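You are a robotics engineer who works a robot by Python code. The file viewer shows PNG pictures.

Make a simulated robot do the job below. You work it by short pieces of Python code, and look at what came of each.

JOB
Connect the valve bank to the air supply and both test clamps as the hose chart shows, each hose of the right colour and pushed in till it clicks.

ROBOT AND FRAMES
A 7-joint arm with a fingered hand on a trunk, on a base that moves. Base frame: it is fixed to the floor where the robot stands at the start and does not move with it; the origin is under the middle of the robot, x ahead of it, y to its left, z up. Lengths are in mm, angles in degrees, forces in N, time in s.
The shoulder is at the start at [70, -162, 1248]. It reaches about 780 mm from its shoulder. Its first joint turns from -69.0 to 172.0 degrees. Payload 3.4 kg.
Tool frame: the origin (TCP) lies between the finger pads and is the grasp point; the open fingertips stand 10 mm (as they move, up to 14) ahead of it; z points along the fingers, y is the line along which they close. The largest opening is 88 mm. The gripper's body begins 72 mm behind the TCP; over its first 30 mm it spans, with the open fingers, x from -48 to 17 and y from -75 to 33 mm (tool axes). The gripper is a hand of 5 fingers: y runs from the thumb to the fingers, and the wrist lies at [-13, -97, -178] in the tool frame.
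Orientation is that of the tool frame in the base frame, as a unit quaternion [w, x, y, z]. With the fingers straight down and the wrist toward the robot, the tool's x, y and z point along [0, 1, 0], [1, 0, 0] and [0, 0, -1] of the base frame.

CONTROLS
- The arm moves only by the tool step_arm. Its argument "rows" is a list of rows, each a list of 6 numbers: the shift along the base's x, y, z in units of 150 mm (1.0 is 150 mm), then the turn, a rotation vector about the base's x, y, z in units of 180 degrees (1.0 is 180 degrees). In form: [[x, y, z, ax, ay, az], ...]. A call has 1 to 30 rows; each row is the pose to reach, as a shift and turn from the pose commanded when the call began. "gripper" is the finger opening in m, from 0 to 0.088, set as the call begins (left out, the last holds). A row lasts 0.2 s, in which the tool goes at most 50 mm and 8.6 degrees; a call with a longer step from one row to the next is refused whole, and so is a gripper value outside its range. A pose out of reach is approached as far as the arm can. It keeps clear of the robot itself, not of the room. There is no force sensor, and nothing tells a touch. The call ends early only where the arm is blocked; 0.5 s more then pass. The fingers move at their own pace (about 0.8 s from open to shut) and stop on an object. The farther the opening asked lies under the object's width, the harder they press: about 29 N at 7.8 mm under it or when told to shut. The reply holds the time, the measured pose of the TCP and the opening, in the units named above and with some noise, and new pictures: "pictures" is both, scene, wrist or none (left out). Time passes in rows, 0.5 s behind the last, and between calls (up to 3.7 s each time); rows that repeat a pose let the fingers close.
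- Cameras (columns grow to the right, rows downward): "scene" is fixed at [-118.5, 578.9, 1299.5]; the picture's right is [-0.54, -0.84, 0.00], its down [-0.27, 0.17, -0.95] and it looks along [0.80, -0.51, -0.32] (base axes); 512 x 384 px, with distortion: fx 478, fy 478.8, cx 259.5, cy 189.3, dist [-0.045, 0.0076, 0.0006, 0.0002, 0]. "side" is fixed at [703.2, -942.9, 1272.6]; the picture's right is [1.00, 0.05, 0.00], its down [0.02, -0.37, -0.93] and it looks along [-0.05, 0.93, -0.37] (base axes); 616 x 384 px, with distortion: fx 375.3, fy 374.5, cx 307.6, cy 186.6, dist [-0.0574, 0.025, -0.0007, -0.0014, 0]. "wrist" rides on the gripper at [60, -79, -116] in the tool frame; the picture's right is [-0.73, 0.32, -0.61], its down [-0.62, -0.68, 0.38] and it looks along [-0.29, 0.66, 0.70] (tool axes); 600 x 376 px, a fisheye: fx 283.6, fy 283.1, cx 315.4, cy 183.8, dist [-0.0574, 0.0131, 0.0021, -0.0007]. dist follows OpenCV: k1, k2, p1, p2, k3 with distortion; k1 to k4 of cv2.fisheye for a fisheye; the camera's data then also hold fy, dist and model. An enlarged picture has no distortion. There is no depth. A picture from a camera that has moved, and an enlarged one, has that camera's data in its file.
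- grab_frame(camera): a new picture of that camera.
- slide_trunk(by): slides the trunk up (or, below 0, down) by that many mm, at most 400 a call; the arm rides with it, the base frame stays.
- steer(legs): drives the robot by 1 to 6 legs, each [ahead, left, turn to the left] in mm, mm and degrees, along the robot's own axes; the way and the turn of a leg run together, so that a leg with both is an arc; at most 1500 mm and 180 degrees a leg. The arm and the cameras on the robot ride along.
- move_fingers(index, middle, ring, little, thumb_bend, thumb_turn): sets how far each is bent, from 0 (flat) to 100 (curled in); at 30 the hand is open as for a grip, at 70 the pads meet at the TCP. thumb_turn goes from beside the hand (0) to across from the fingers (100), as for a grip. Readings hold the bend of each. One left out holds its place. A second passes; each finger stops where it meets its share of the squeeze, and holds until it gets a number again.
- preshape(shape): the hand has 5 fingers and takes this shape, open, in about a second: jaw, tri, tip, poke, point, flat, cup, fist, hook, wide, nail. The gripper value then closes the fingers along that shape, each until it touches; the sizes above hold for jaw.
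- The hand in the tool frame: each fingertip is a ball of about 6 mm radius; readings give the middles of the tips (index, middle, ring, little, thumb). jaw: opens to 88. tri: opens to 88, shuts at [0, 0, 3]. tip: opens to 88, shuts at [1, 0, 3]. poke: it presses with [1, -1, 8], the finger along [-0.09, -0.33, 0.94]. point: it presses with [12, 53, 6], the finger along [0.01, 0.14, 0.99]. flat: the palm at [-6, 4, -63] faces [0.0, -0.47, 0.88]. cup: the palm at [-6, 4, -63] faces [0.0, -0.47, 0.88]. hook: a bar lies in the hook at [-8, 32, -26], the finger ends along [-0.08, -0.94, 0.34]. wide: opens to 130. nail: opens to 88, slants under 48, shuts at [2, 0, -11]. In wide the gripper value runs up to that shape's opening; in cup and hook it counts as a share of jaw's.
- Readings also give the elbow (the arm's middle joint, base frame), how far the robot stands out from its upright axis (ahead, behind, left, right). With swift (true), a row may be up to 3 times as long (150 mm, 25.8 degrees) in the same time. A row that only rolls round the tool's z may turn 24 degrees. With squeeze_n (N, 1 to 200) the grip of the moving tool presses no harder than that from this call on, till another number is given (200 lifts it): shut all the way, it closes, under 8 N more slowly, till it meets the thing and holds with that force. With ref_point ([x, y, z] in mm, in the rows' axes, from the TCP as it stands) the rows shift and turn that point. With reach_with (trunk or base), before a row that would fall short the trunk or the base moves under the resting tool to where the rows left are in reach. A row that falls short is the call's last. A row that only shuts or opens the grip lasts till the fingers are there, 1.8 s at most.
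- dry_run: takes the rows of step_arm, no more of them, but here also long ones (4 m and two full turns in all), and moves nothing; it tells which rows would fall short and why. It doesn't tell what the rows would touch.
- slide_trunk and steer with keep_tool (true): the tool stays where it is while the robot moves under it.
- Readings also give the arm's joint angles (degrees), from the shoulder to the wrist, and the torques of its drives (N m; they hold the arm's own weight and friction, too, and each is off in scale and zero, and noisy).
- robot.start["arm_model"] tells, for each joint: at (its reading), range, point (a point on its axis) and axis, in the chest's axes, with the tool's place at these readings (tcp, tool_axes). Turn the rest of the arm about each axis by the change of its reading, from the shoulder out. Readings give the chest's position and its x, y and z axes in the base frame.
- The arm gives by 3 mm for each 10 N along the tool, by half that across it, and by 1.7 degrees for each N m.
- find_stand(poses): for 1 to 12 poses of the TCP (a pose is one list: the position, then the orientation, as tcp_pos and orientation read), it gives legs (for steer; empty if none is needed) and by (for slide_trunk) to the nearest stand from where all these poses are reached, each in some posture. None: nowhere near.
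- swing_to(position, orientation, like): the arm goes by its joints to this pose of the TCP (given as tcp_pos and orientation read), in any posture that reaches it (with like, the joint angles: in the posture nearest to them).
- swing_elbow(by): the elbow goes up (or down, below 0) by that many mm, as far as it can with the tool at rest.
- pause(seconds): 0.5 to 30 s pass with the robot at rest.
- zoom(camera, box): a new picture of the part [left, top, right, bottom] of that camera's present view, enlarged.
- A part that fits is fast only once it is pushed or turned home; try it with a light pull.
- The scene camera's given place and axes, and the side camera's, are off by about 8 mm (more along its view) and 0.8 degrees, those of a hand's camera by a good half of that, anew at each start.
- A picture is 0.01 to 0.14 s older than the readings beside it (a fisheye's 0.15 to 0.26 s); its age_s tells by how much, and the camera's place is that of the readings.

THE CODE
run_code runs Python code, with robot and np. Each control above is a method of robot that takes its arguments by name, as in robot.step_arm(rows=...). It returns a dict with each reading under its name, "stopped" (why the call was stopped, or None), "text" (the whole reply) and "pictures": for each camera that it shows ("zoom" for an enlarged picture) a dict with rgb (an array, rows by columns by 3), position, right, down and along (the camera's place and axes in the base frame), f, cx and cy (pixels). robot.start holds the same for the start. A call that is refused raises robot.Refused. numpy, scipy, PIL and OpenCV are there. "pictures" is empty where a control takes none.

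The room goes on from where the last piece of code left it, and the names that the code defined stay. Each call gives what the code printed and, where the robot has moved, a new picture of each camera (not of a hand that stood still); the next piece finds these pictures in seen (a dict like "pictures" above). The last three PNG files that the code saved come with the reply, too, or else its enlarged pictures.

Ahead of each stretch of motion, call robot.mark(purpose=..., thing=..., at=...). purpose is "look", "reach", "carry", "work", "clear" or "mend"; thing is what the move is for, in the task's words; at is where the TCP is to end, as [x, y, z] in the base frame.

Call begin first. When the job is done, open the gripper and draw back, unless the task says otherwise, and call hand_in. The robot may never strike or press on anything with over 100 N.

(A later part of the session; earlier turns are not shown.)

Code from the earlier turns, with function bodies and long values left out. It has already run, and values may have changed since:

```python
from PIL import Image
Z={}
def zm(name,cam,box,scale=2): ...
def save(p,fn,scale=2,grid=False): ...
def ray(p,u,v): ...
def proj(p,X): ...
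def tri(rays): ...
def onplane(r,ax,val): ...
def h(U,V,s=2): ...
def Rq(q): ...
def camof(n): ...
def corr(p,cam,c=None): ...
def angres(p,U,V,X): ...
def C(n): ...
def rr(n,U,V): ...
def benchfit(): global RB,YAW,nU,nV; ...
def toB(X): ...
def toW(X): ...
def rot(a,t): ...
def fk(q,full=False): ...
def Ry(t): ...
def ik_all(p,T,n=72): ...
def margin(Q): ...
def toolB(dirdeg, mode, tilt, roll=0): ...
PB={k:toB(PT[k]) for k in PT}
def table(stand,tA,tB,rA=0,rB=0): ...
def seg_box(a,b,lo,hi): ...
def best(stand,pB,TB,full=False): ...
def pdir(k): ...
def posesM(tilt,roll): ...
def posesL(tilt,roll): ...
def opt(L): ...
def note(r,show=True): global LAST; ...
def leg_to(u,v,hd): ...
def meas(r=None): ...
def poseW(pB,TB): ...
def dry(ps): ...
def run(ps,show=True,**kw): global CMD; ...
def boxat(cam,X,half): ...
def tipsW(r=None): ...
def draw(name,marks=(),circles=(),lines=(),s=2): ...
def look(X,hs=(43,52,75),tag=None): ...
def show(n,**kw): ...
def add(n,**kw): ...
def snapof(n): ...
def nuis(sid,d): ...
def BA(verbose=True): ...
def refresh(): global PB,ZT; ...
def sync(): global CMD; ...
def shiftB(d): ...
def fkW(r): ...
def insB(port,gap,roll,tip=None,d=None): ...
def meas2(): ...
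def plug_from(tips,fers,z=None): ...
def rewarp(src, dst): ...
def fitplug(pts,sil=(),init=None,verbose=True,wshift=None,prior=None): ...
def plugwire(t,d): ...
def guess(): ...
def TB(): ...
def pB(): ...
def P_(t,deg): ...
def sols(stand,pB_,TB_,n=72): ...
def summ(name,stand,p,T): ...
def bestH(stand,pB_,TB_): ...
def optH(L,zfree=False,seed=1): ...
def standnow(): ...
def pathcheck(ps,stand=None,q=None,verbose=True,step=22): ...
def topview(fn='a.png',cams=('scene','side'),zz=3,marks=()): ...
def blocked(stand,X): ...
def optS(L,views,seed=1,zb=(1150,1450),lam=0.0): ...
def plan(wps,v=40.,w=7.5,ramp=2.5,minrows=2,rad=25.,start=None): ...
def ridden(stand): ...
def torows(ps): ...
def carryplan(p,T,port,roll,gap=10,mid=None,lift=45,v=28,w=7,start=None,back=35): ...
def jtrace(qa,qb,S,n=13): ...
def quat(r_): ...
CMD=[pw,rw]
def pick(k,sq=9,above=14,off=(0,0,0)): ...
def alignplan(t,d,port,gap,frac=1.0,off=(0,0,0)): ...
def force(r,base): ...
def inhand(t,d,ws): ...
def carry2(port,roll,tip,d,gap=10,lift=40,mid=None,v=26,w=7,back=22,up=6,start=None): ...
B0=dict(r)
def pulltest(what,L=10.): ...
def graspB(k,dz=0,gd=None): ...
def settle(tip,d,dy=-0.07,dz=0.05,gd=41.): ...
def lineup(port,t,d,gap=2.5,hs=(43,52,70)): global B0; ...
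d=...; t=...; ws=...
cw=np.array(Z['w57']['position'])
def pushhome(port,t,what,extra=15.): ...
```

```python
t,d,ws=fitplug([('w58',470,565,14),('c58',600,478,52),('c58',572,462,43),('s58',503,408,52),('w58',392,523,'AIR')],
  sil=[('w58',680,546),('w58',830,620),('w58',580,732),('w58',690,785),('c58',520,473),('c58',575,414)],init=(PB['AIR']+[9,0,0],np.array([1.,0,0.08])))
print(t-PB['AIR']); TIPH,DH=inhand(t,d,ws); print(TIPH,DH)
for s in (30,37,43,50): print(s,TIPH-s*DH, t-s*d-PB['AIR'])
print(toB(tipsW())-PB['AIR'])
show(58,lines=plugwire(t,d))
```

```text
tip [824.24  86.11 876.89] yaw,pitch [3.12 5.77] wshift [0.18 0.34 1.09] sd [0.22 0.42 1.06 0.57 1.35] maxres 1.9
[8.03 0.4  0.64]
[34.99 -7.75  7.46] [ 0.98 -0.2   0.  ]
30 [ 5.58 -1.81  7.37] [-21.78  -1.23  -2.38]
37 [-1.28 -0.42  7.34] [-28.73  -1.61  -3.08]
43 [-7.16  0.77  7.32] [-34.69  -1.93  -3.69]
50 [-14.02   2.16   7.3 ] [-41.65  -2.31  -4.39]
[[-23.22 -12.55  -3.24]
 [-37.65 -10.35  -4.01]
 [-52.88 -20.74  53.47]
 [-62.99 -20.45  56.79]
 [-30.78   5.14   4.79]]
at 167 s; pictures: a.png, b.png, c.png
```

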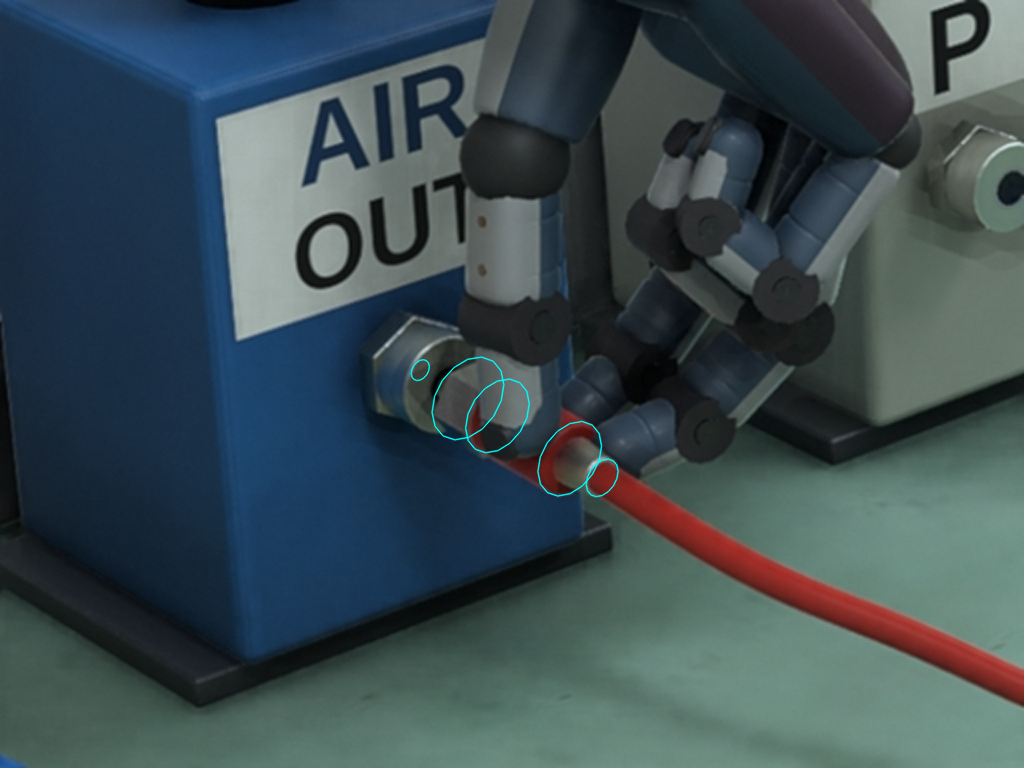

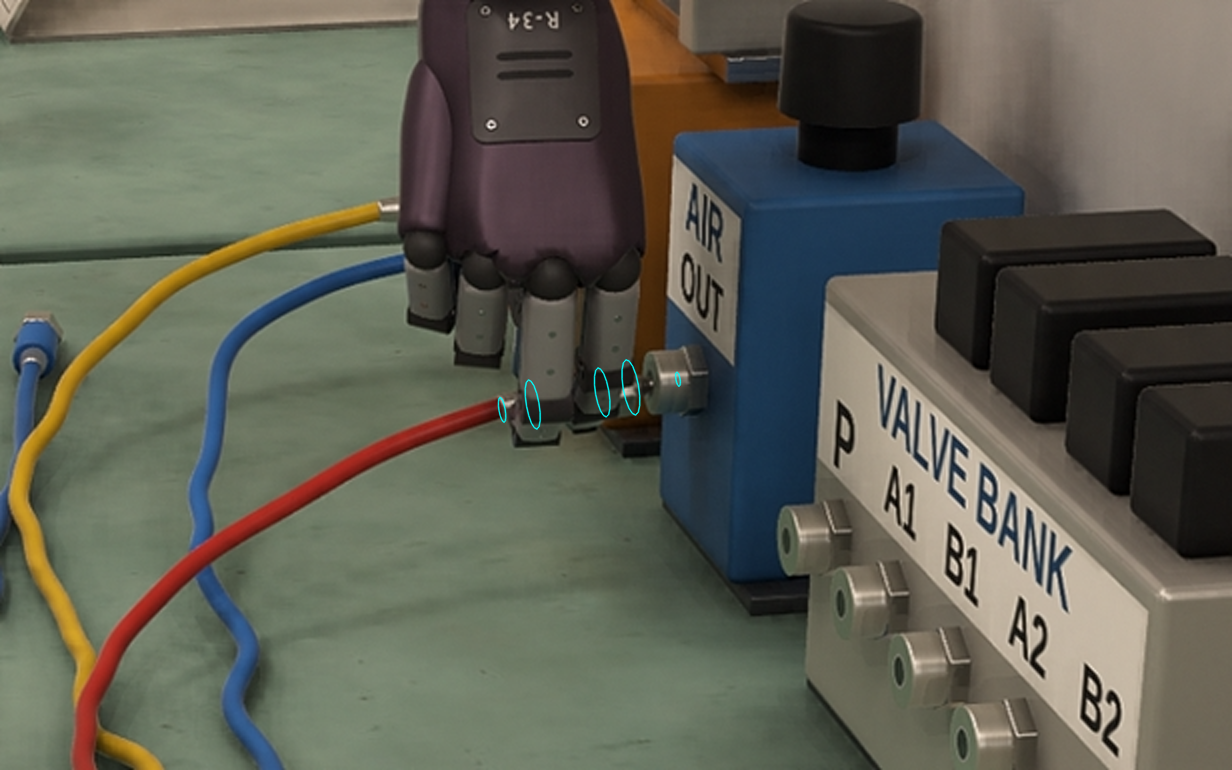

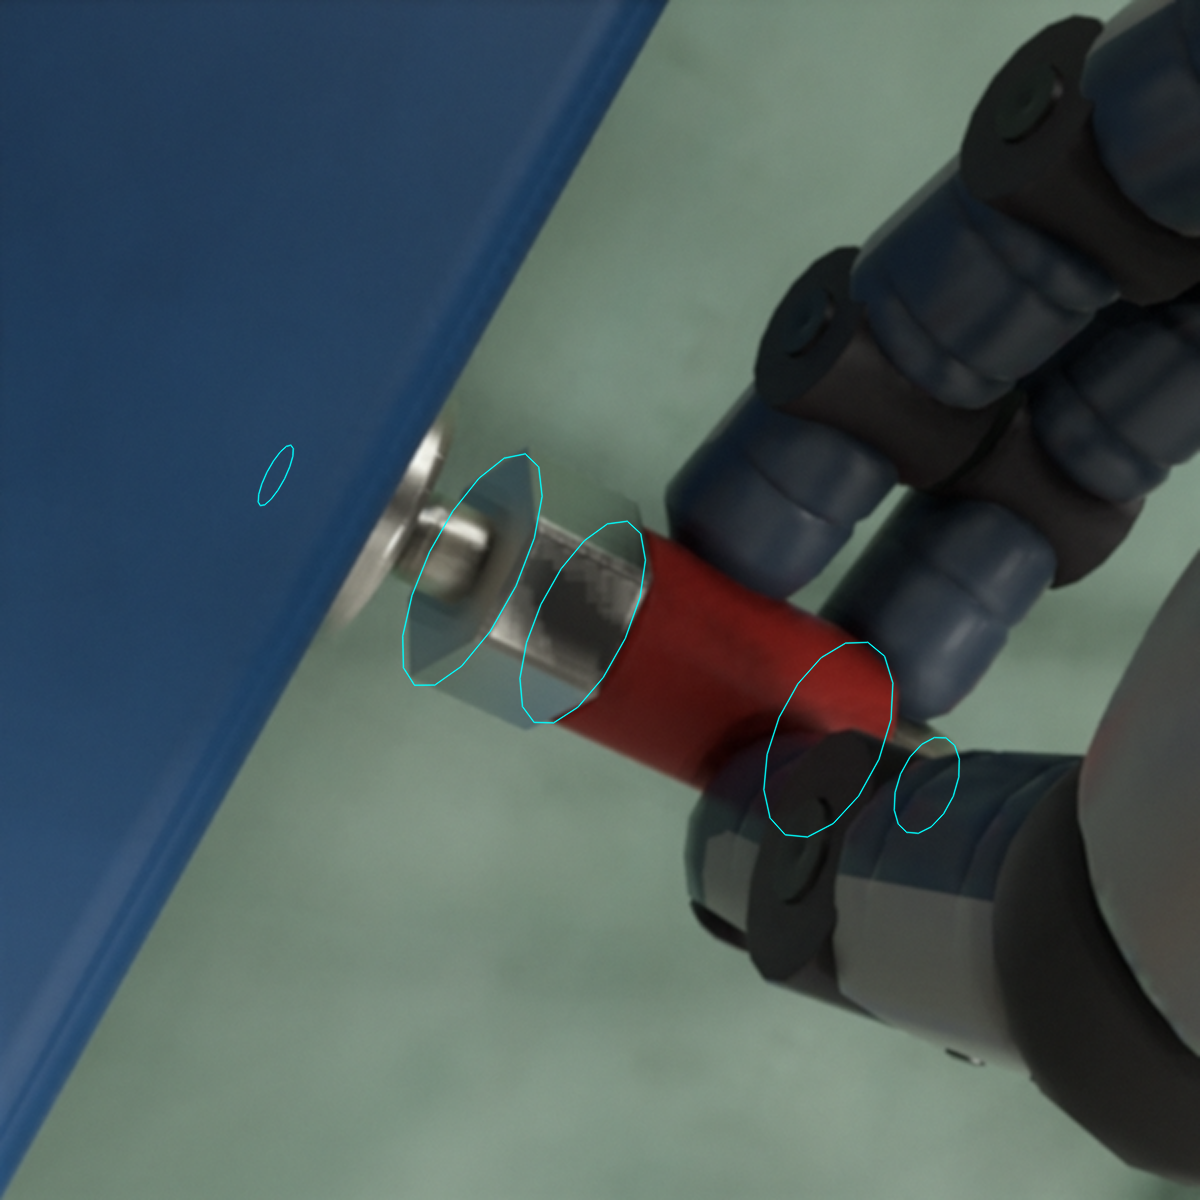

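```python
c=np.array([2.5,2.2,3.8])
r=run([shiftB(c*[x,y,y]) for x,y in ((0,.3),(0.1,.65),(0.4,1),(1,1),(1,1),(1,1))]); F=force(r,B0); print(r['fingertips'],r['joint torques'],F)
n=look(meas()[0]+toW(np.array([15,0,0.])),hs=(43,52,70)); show(n); print(n)
```

```text
t 168.2 stopped None tcpB [794.81  80.33 882.6 ] w 5.7 q [97.4, 42.6, -120.1, 60.7, -82.1, 78.4, -44.6]
  err pos [-1.39 -3.84  2.22] rot [-0.08  0.16 -0.09]
[[6.7, 5.3, 1.5], [-7.4, 7.7, 2.9], [-21.4, -5.2, -51.8], [-30.9, -5.0, -56.3], [-0.4, -5.3, 1.4]] [13.99, -3.8, 5.61, -0.44, 0.27, -1.16, 0.07] [2.65 5.08 2.56]
59
at 168 s; pictures: scene, wrist, side, a.png, b.png, c.png
```

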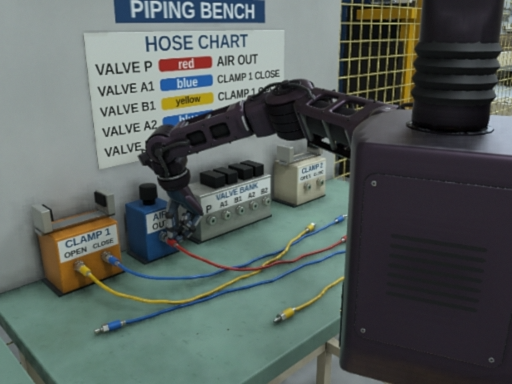

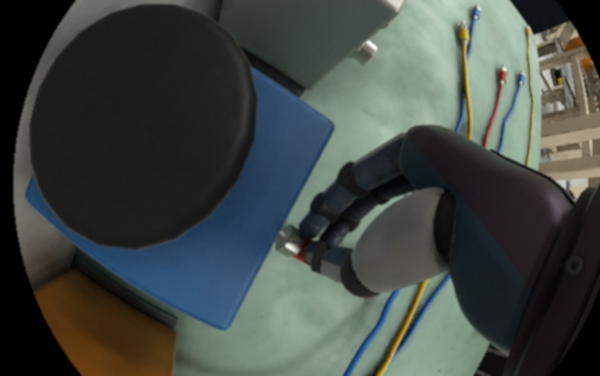

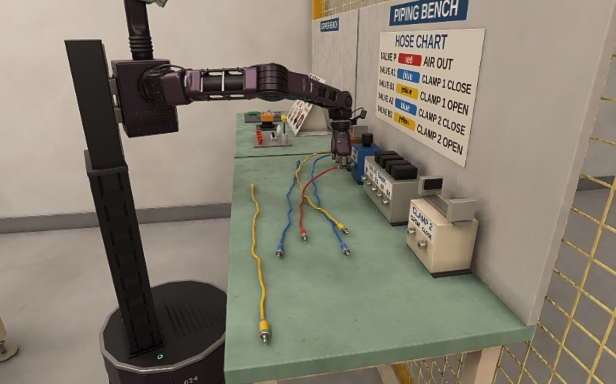

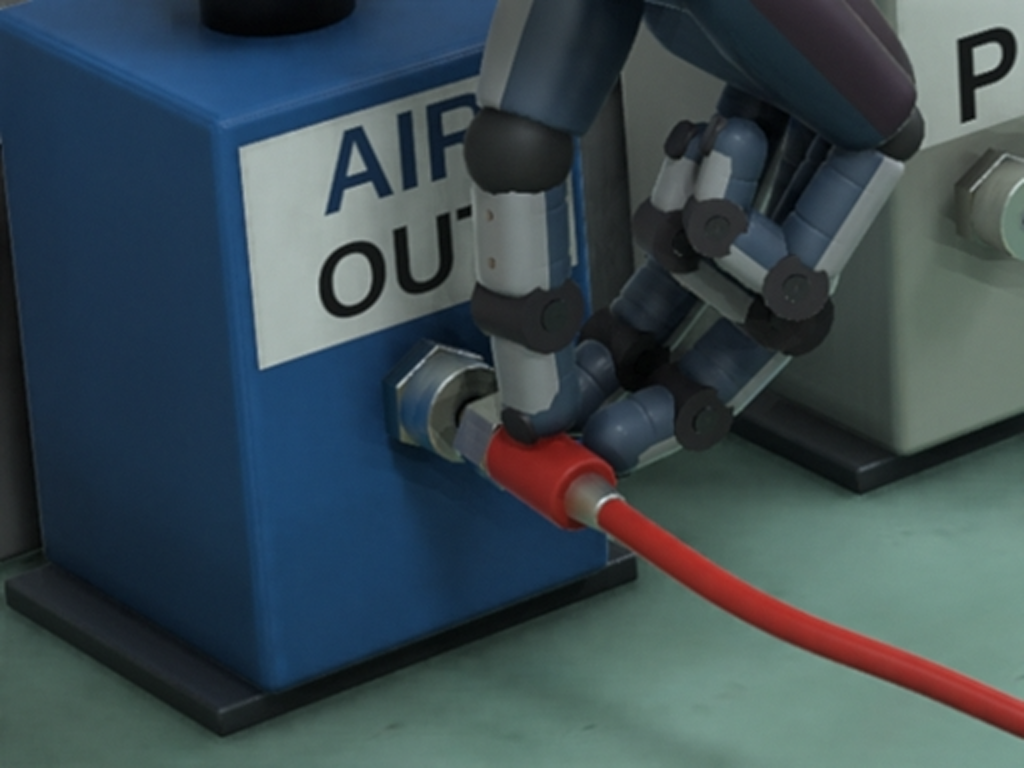

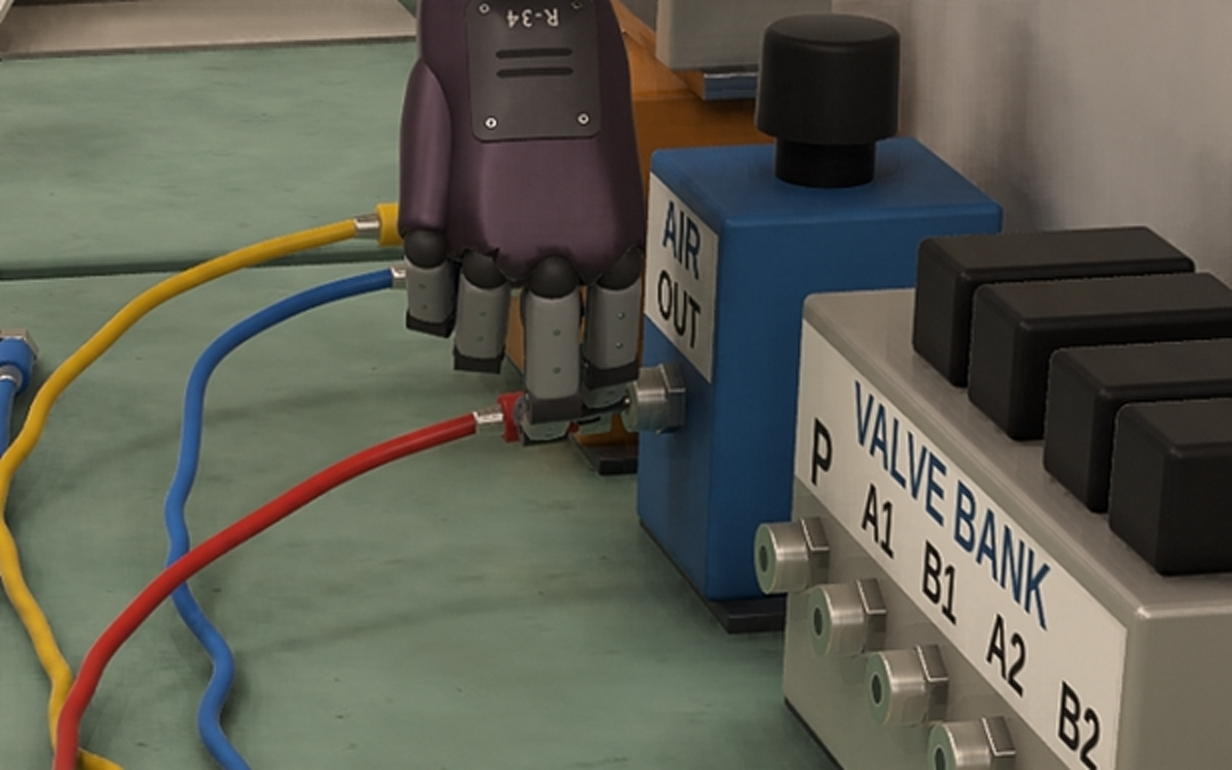

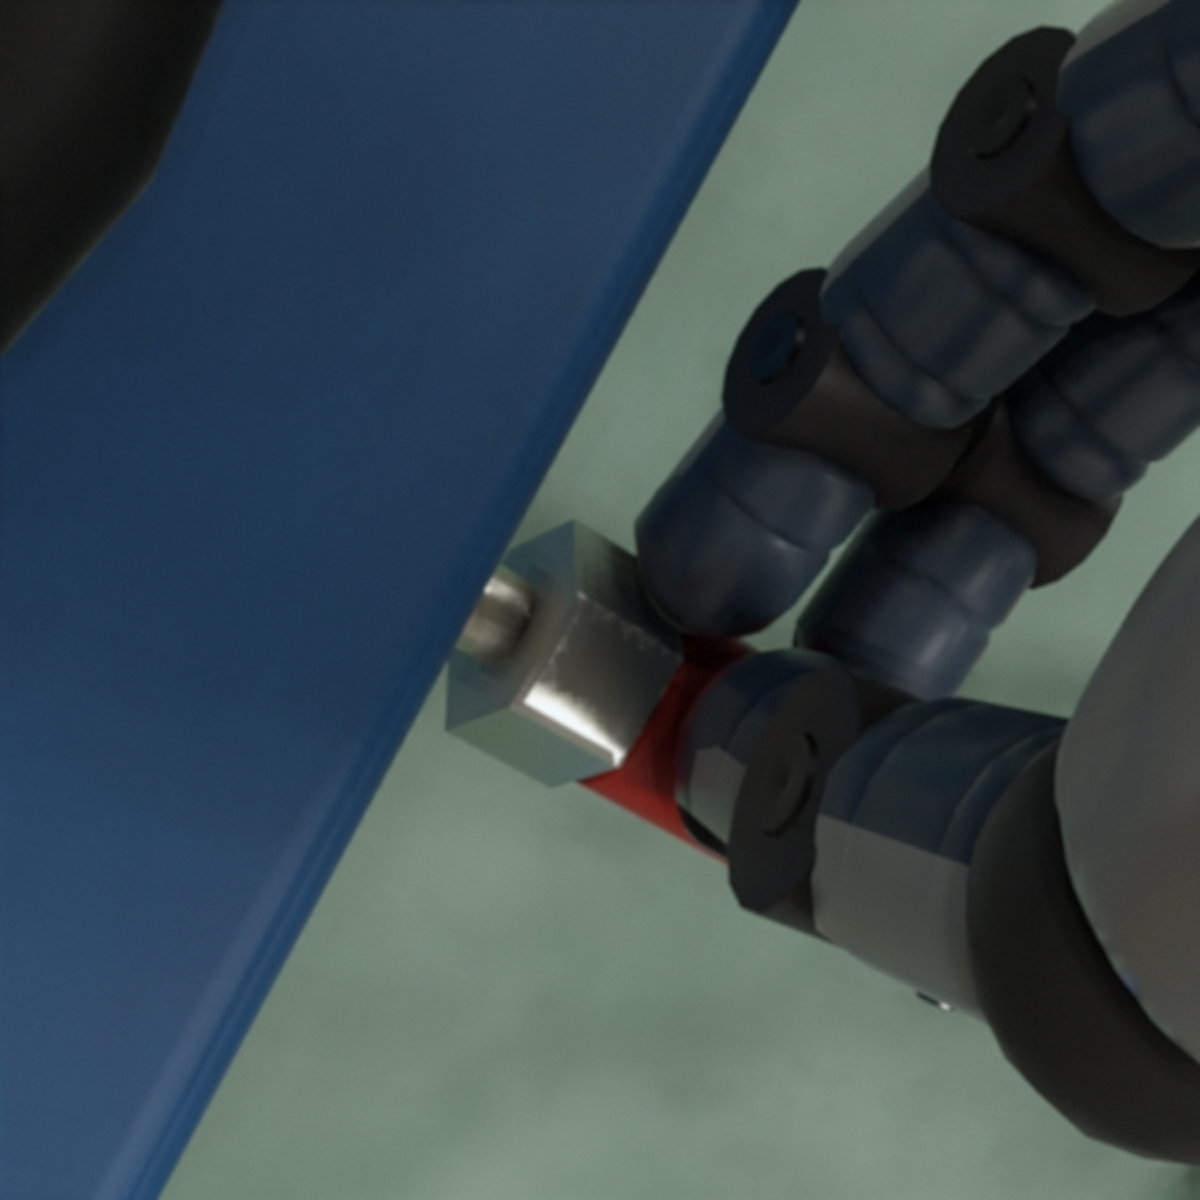

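```python
TN=toolB(2,'A',14,22); pN=PB['AIR']+[7.5-59,-2.5,-7.0]-TN@np.array([0,-2.5,2.0])
robot.mark(purpose='mend',thing='red hose plug at AIR OUT: take it from behind',at=[float(x) for x in toW(pN)])
ps=[shiftB([-1,-1,0.5]),shiftB([-2,-2,0.5])]
ps+=plan([poseW(pN+[6,0,5],TN),poseW(pN,TN)],v=8,w=3,ramp=1.5,start=list(ps[-1]),rad=6); ps+=ps[-1:]*2
r=run(ps,gripper=0.022); print(r['fingertips'],r['joint torques'])
n=look(meas()[0]+toW(np.array([20,0,3.])),hs=(43,52,80)); 
show(n,marks=[toW(PB['AIR'])]); print(n, toB(tipsW())-PB['AIR'])
```

```text
t 170.8 stopped None tcpB [764.45  79.74 870.3 ] w 21.7 q [102.6, 50.1, -126.9, 86.6, -99.2, 70.3, -24.2]
  err pos [ 0.11 -0.41  0.19] rot [-0.25  0.08  0.12]
[[7.1, 17.3, 3.3], [-7.3, 16.6, 3.4], [-21.1, -6.6, -46.0], [-31.5, -7.7, -52.4], [0.0, -18.2, 2.5]] [13.3, -1.45, 5.24, -0.47, -0.32, 0.03, 0.05]
60 [[-43.52 -21.2  -13.75]
 [-57.54 -19.74 -16.8 ]
 [-82.97 -15.65  33.26]
 [-94.59 -16.43  37.11]
 [-51.81  11.84  -1.46]]
at 171 s; pictures: scene, wrist, side, a.png, b.png, c.png
```

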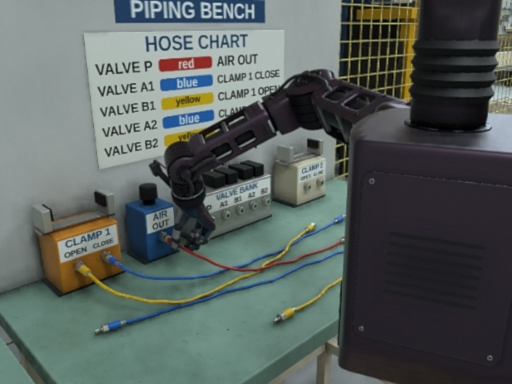

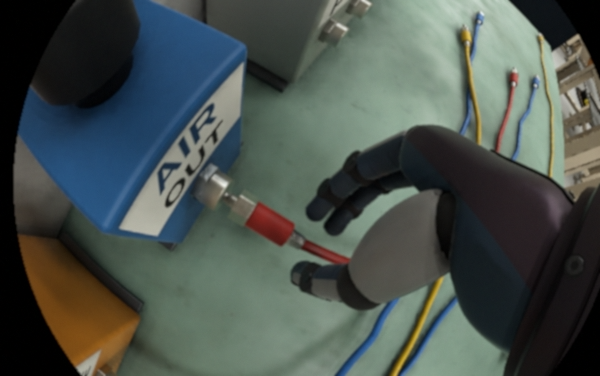

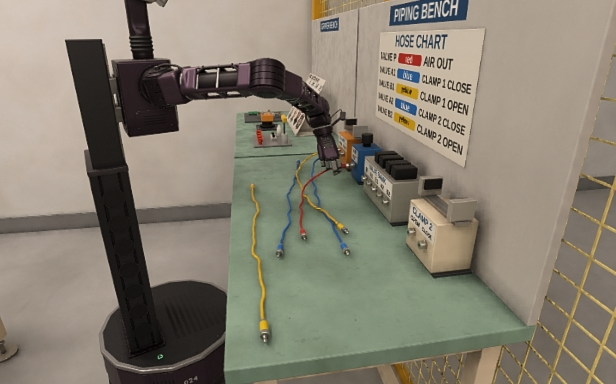

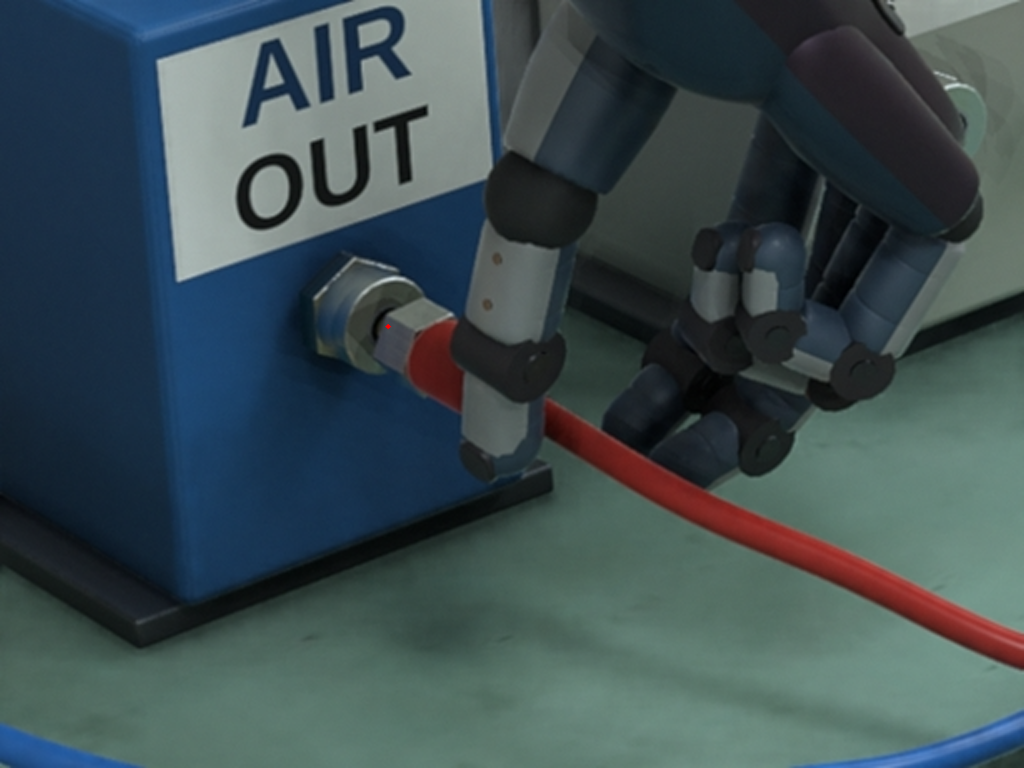

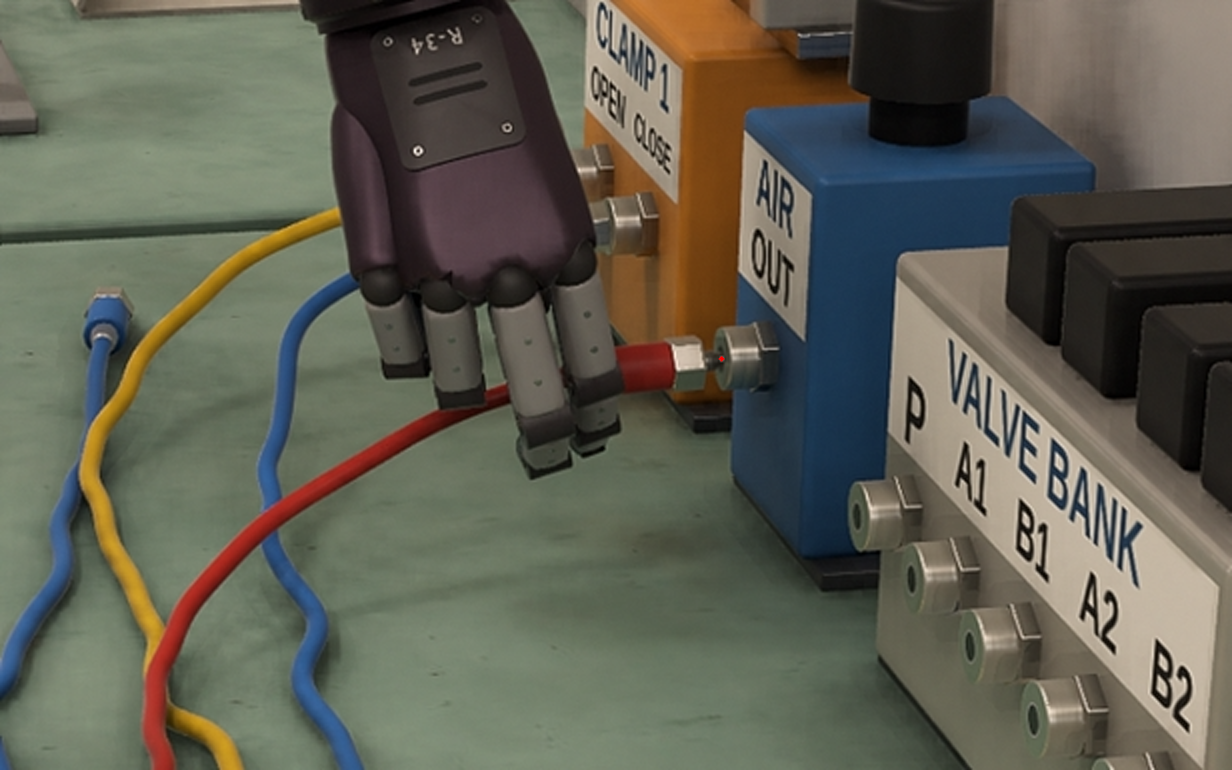

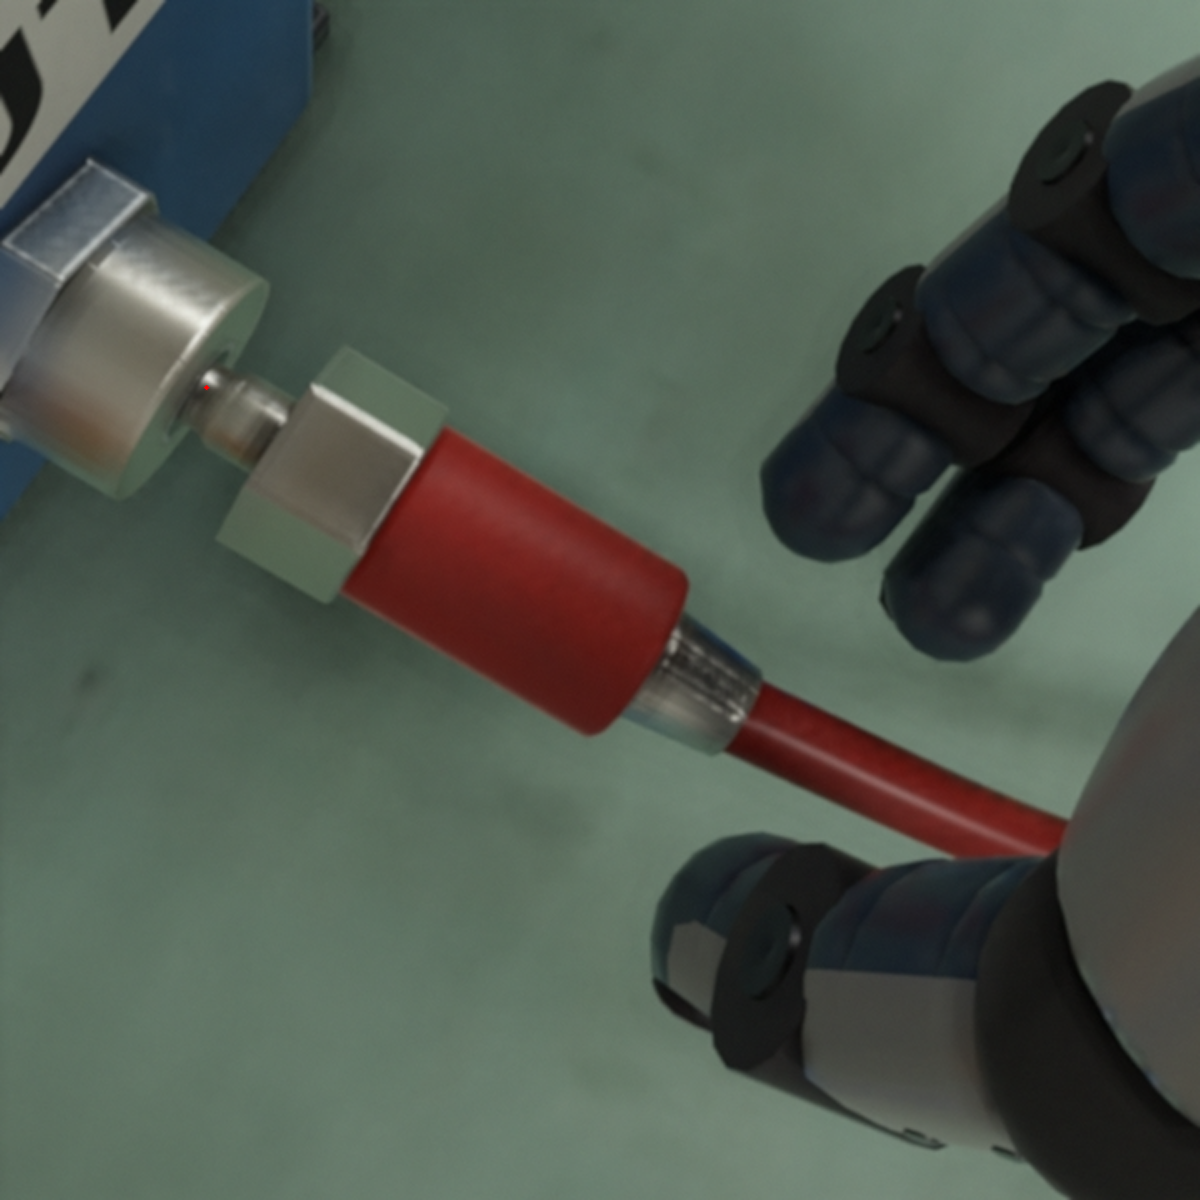

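```python
t,d,ws=fitplug([('w60',195,390,'AIR'),('w60',742,715,52),('w60',640,655,43),('w60',282,443,14),('w60',395,510,22.5),('s60',700,362,14),('s60',672,364,22.5),('c60',408,335,14)],
  sil=[('w60',480,448),('w60',660,555),('w60',380,614),('w60',560,721),('c60',440,405)],init=(PB['AIR']+[8,0,0],np.array([1,0,.05])))
print(t-PB['AIR']); TIPH,DH=inhand(t,d,ws); print(TIPH,DH)
for s in (43,50,57,65): print(s,t-s*d-PB['AIR'],TIPH-s*DH)
def hosepts(n,pts,port,zs):
    for U,V in pts:
        o,e=rr(f'w{n}',U,V); o=toB(o)+ws; e=toB(e)
        for zz in zs:
            X=o+e*((PB[port][2]+zz-o[2])/e[2]); print((U,V),zz,X-PB[port],np.round((proj(C(f'c{n}'),toW(X))[0]+.5)*2-.5),np.round((proj(C(f's{n}'),toW(X))[0]+.5)*2-.5))
hosepts(60,((850,768),(950,815)),'AIR',(-2,-4,-6,-8))
```

```text
tip [823.7   85.89 877.28] yaw,pitch [1.34 5.06] wshift [ 0.03 -0.63 -0.15] sd [0.2  0.26 0.59 0.44 1.64] maxres 2.0
[7.49 0.17 1.03]
[58.98 -7.31  8.97] [ 0.99 -0.02  0.16]
43 [-35.33  -0.83  -2.77] [16.51 -6.41  2.29]
50 [-42.3   -1.    -3.38] [ 9.6  -6.27  1.21]
57 [-49.27  -1.16  -4.  ] [ 2.69 -6.12  0.12]
65 [-57.24  -1.35  -4.71] [-5.21 -5.96 -1.12]
(850, 768) -2 [-52.86  -1.66  -2.  ] [569. 422.] [540. 377.]
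(850, 768) -4 [-53.34  -1.93  -4.  ] [572. 433.] [538. 384.]
(850, 768) -6 [-53.83  -2.21  -6.  ] [576. 444.] [537. 391.]
(850, 768) -8 [-54.31  -2.48  -8.  ] [580. 455.] [535. 399.]
(950, 815) -2 [-61.1   -2.54  -2.  ] [601. 435.] [512. 380.]
(950, 815) -4 [-61.71  -2.82  -4.  ] [605. 446.] [510. 387.]
(950, 815) -6 [-62.32  -3.11  -6.  ] [609. 457.] [508. 394.]
(950, 815) -8 [-62.92  -3.4   -8.  ] [613. 468.] [506. 401.]
at 171 s; pictures: none, as the robot has not moved
```

```python
r=run([shiftB([0.5,1.3,1.5]),shiftB([0.8,2.2,2.4]),shiftB([0.8,2.2,2.4])])
r=run([shiftB([0,0,0])],gripper=0.0,squeeze_n=7); print(r['fingertips'],r['joint torques']); B0=dict(r)
n=look(meas()[0]+toW(np.array([20,0,3.])),hs=(43,52,80)); 
show(n,marks=[toW(PB['AIR'])]); print(n, toB(tipsW())-PB['AIR'])
```

```text
t 171.7 stopped None tcpB [764.58  82.17 872.1 ] w 21.7 q [102.7, 49.7, -126.7, 86.3, -98.9, 70.6, -24.3]
  err pos [-0.56 -0.19 -0.41] rot [-0.24  0.1   0.  ]
t 173.0 stopped None tcpB [765.04  80.12 872.9 ] w 0.0 q [102.8, 49.8, -126.7, 86.4, -99.0, 70.6, -24.3]
  err pos [-0.09 -2.24  0.39] rot [-0.24  0.1   0.  ]
[[8.5, 4.3, 4.6], [-7.2, 6.3, 5.2], [-21.1, -6.6, -46.0], [-31.5, -7.7, -52.4], [0.4, -11.2, 4.1]] [12.67, -2.32, 5.46, -0.45, -0.17, -0.31, 0.02]
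61 [[-41.71  -8.37  -7.2 ]
 [-56.79  -9.13 -11.98]
 [-82.38 -15.22  35.87]
 [-94.   -15.98  39.73]
 [-50.2    6.29  -2.8 ]]
at 173 s; pictures: scene, wrist, side, a.png, b.png, c.png
```

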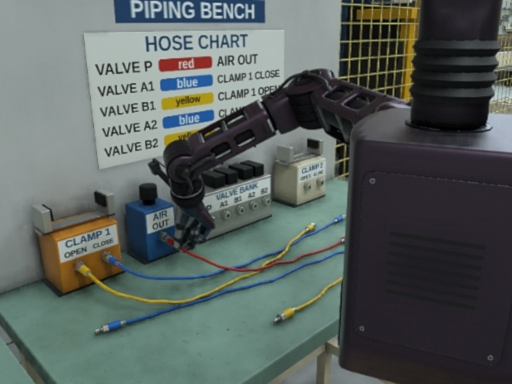

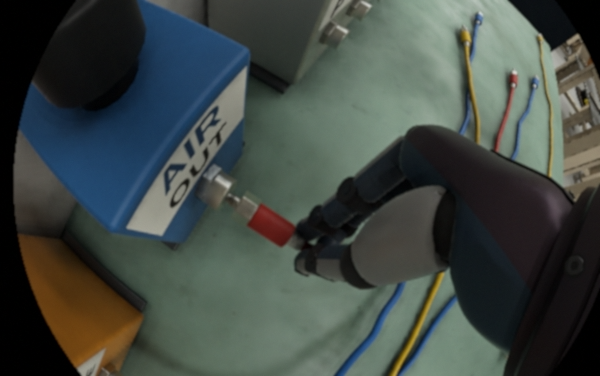

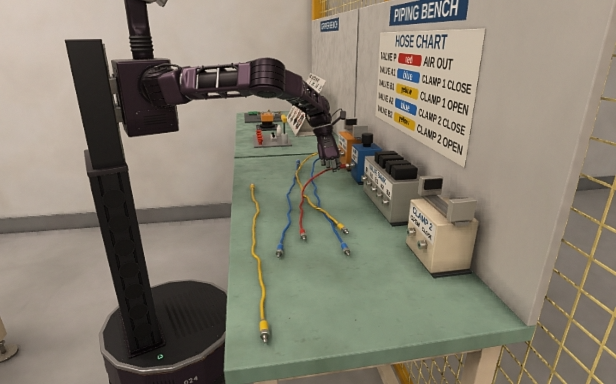

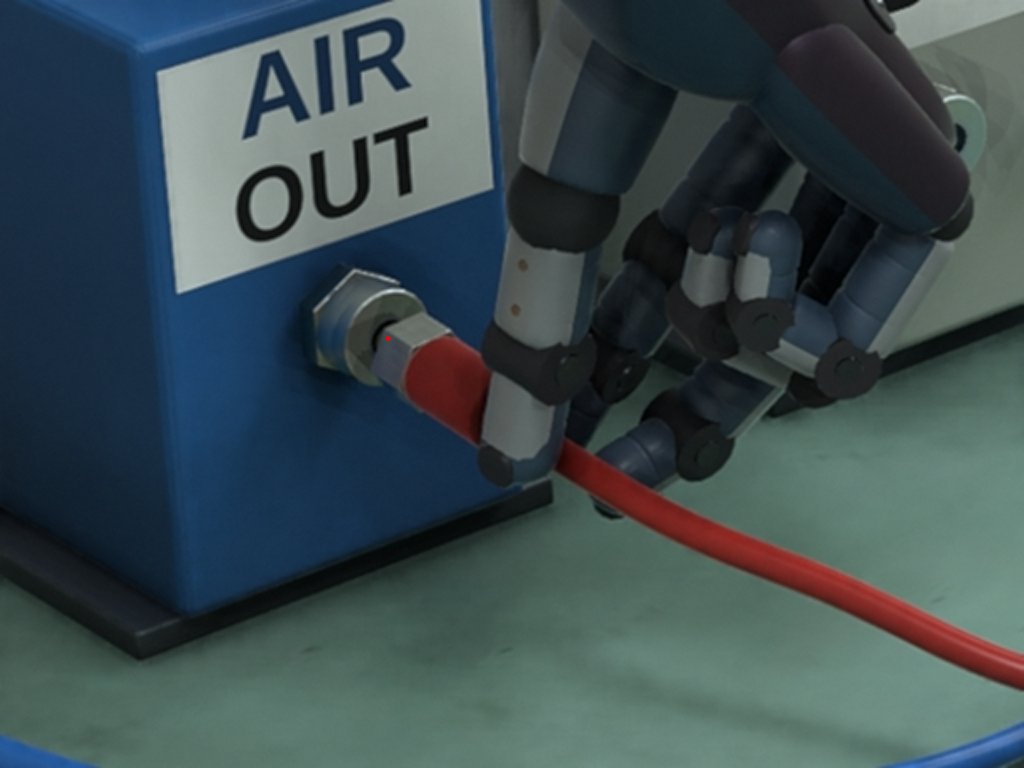

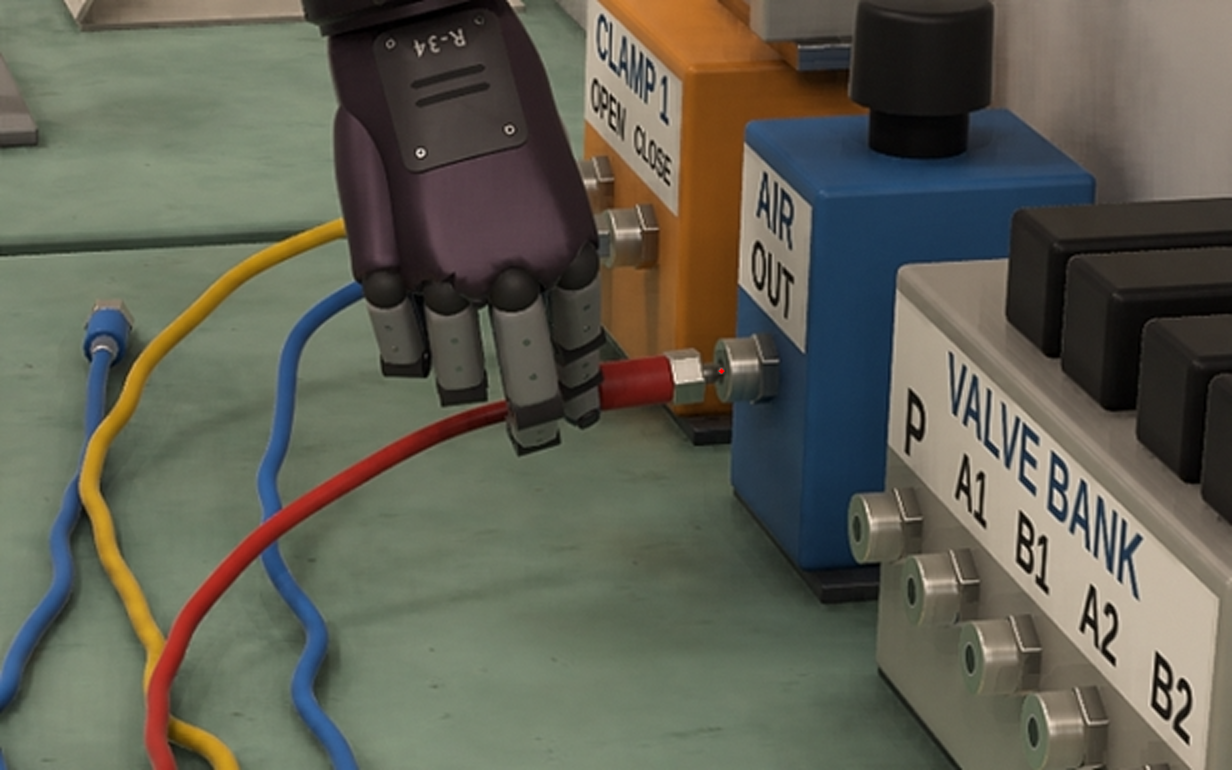

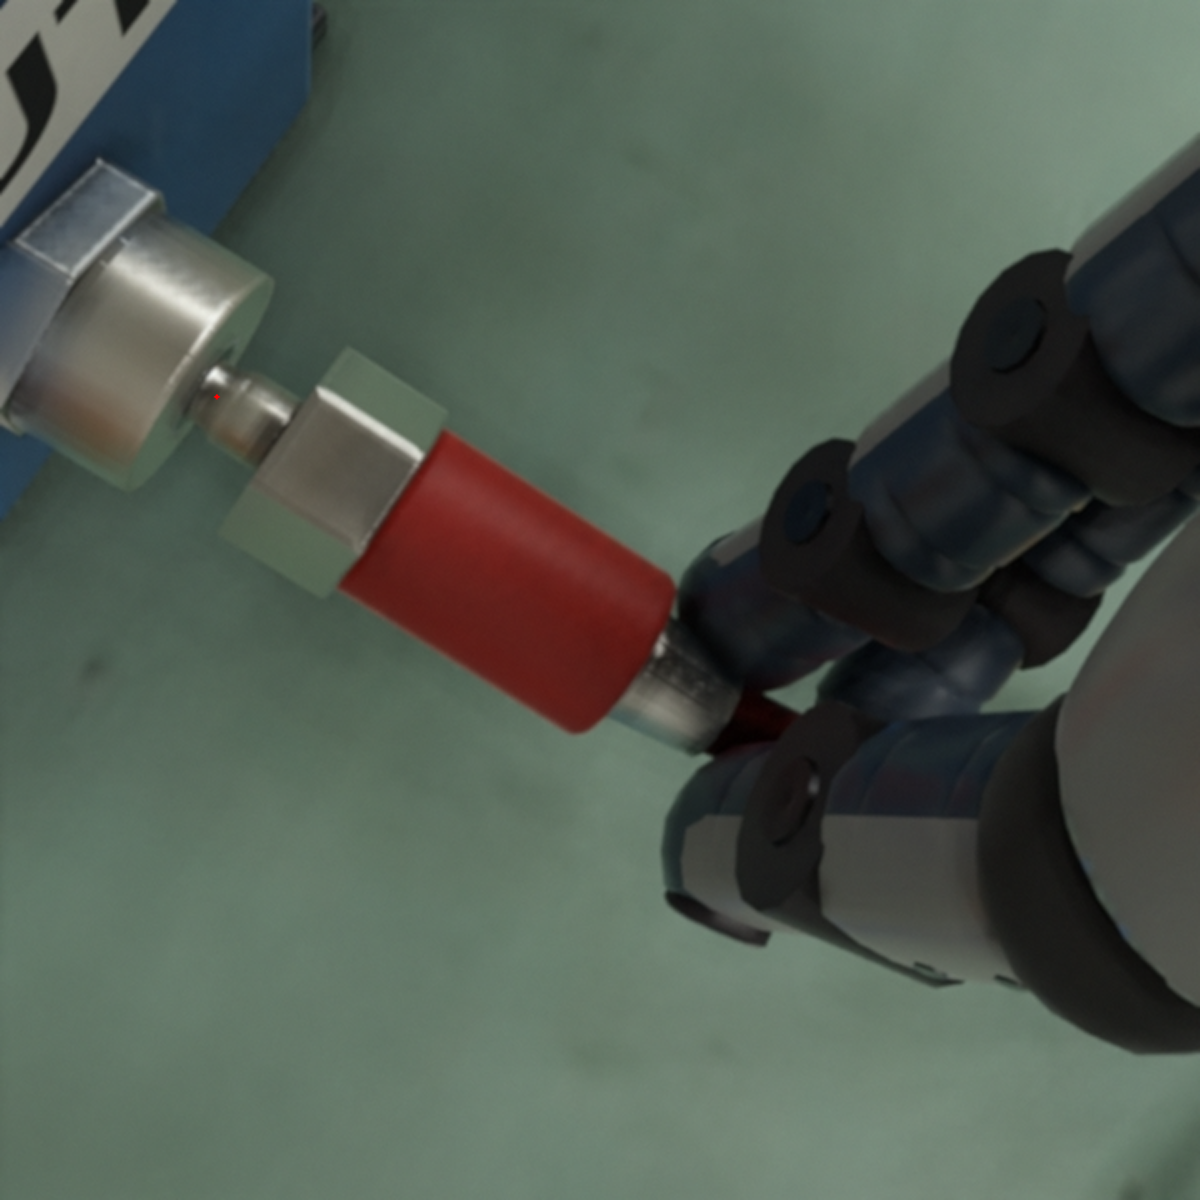

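```python
robot.mark(purpose='work',thing='red hose plug into AIR OUT',at=[float(x) for x in CMD[0]+toW(np.array([9,0,3.]))])
W=[(0.3,0,1.5),(1,0,3.0),(2.5,0,3.4),(5,-.2,3.2),(8,-.4,2.9),(11,-.6,2.6),(13.5,-.8,2.3),(15,-.9,2.1),(15,-.9,2.1),(15,-.9,2.1)]
r=run([shiftB(w) for w in W]); F=force(r,B0); print(r['fingertips'],r['joint torques'],F)
n=look(meas()[0]+toW(np.array([20,0,3.])),hs=(43,52,80)); show(n); print(n, toB(tipsW())-PB['AIR'])
```

```text
t 175.9 stopped None tcpB [771.96  79.9  874.2 ] w 0.0 q [102.0, 48.7, -126.1, 82.6, -97.4, 70.6, -27.4]
  err pos [-8.17 -1.55 -0.41] rot [-0.18  0.45 -0.04]
[[7.5, 0.2, 2.9], [-6.4, 3.7, 5.3], [-20.4, -3.2, -52.6], [-31.0, -5.5, -57.8], [-4.3, -12.3, 4.0]] [17.38, -3.04, 8.08, -3.58, -2.26, -1.91, 0.35] [13.11  1.17  5.2 ]
62 [[-36.29  -5.35  -3.12]
 [-49.2   -6.93  -9.6 ]
 [-75.91 -21.08  42.19]
 [-87.47 -20.26  45.44]
 [-47.91   7.32  -2.02]]
at 176 s; pictures: scene, wrist, side, a.png, b.png, c.png
```

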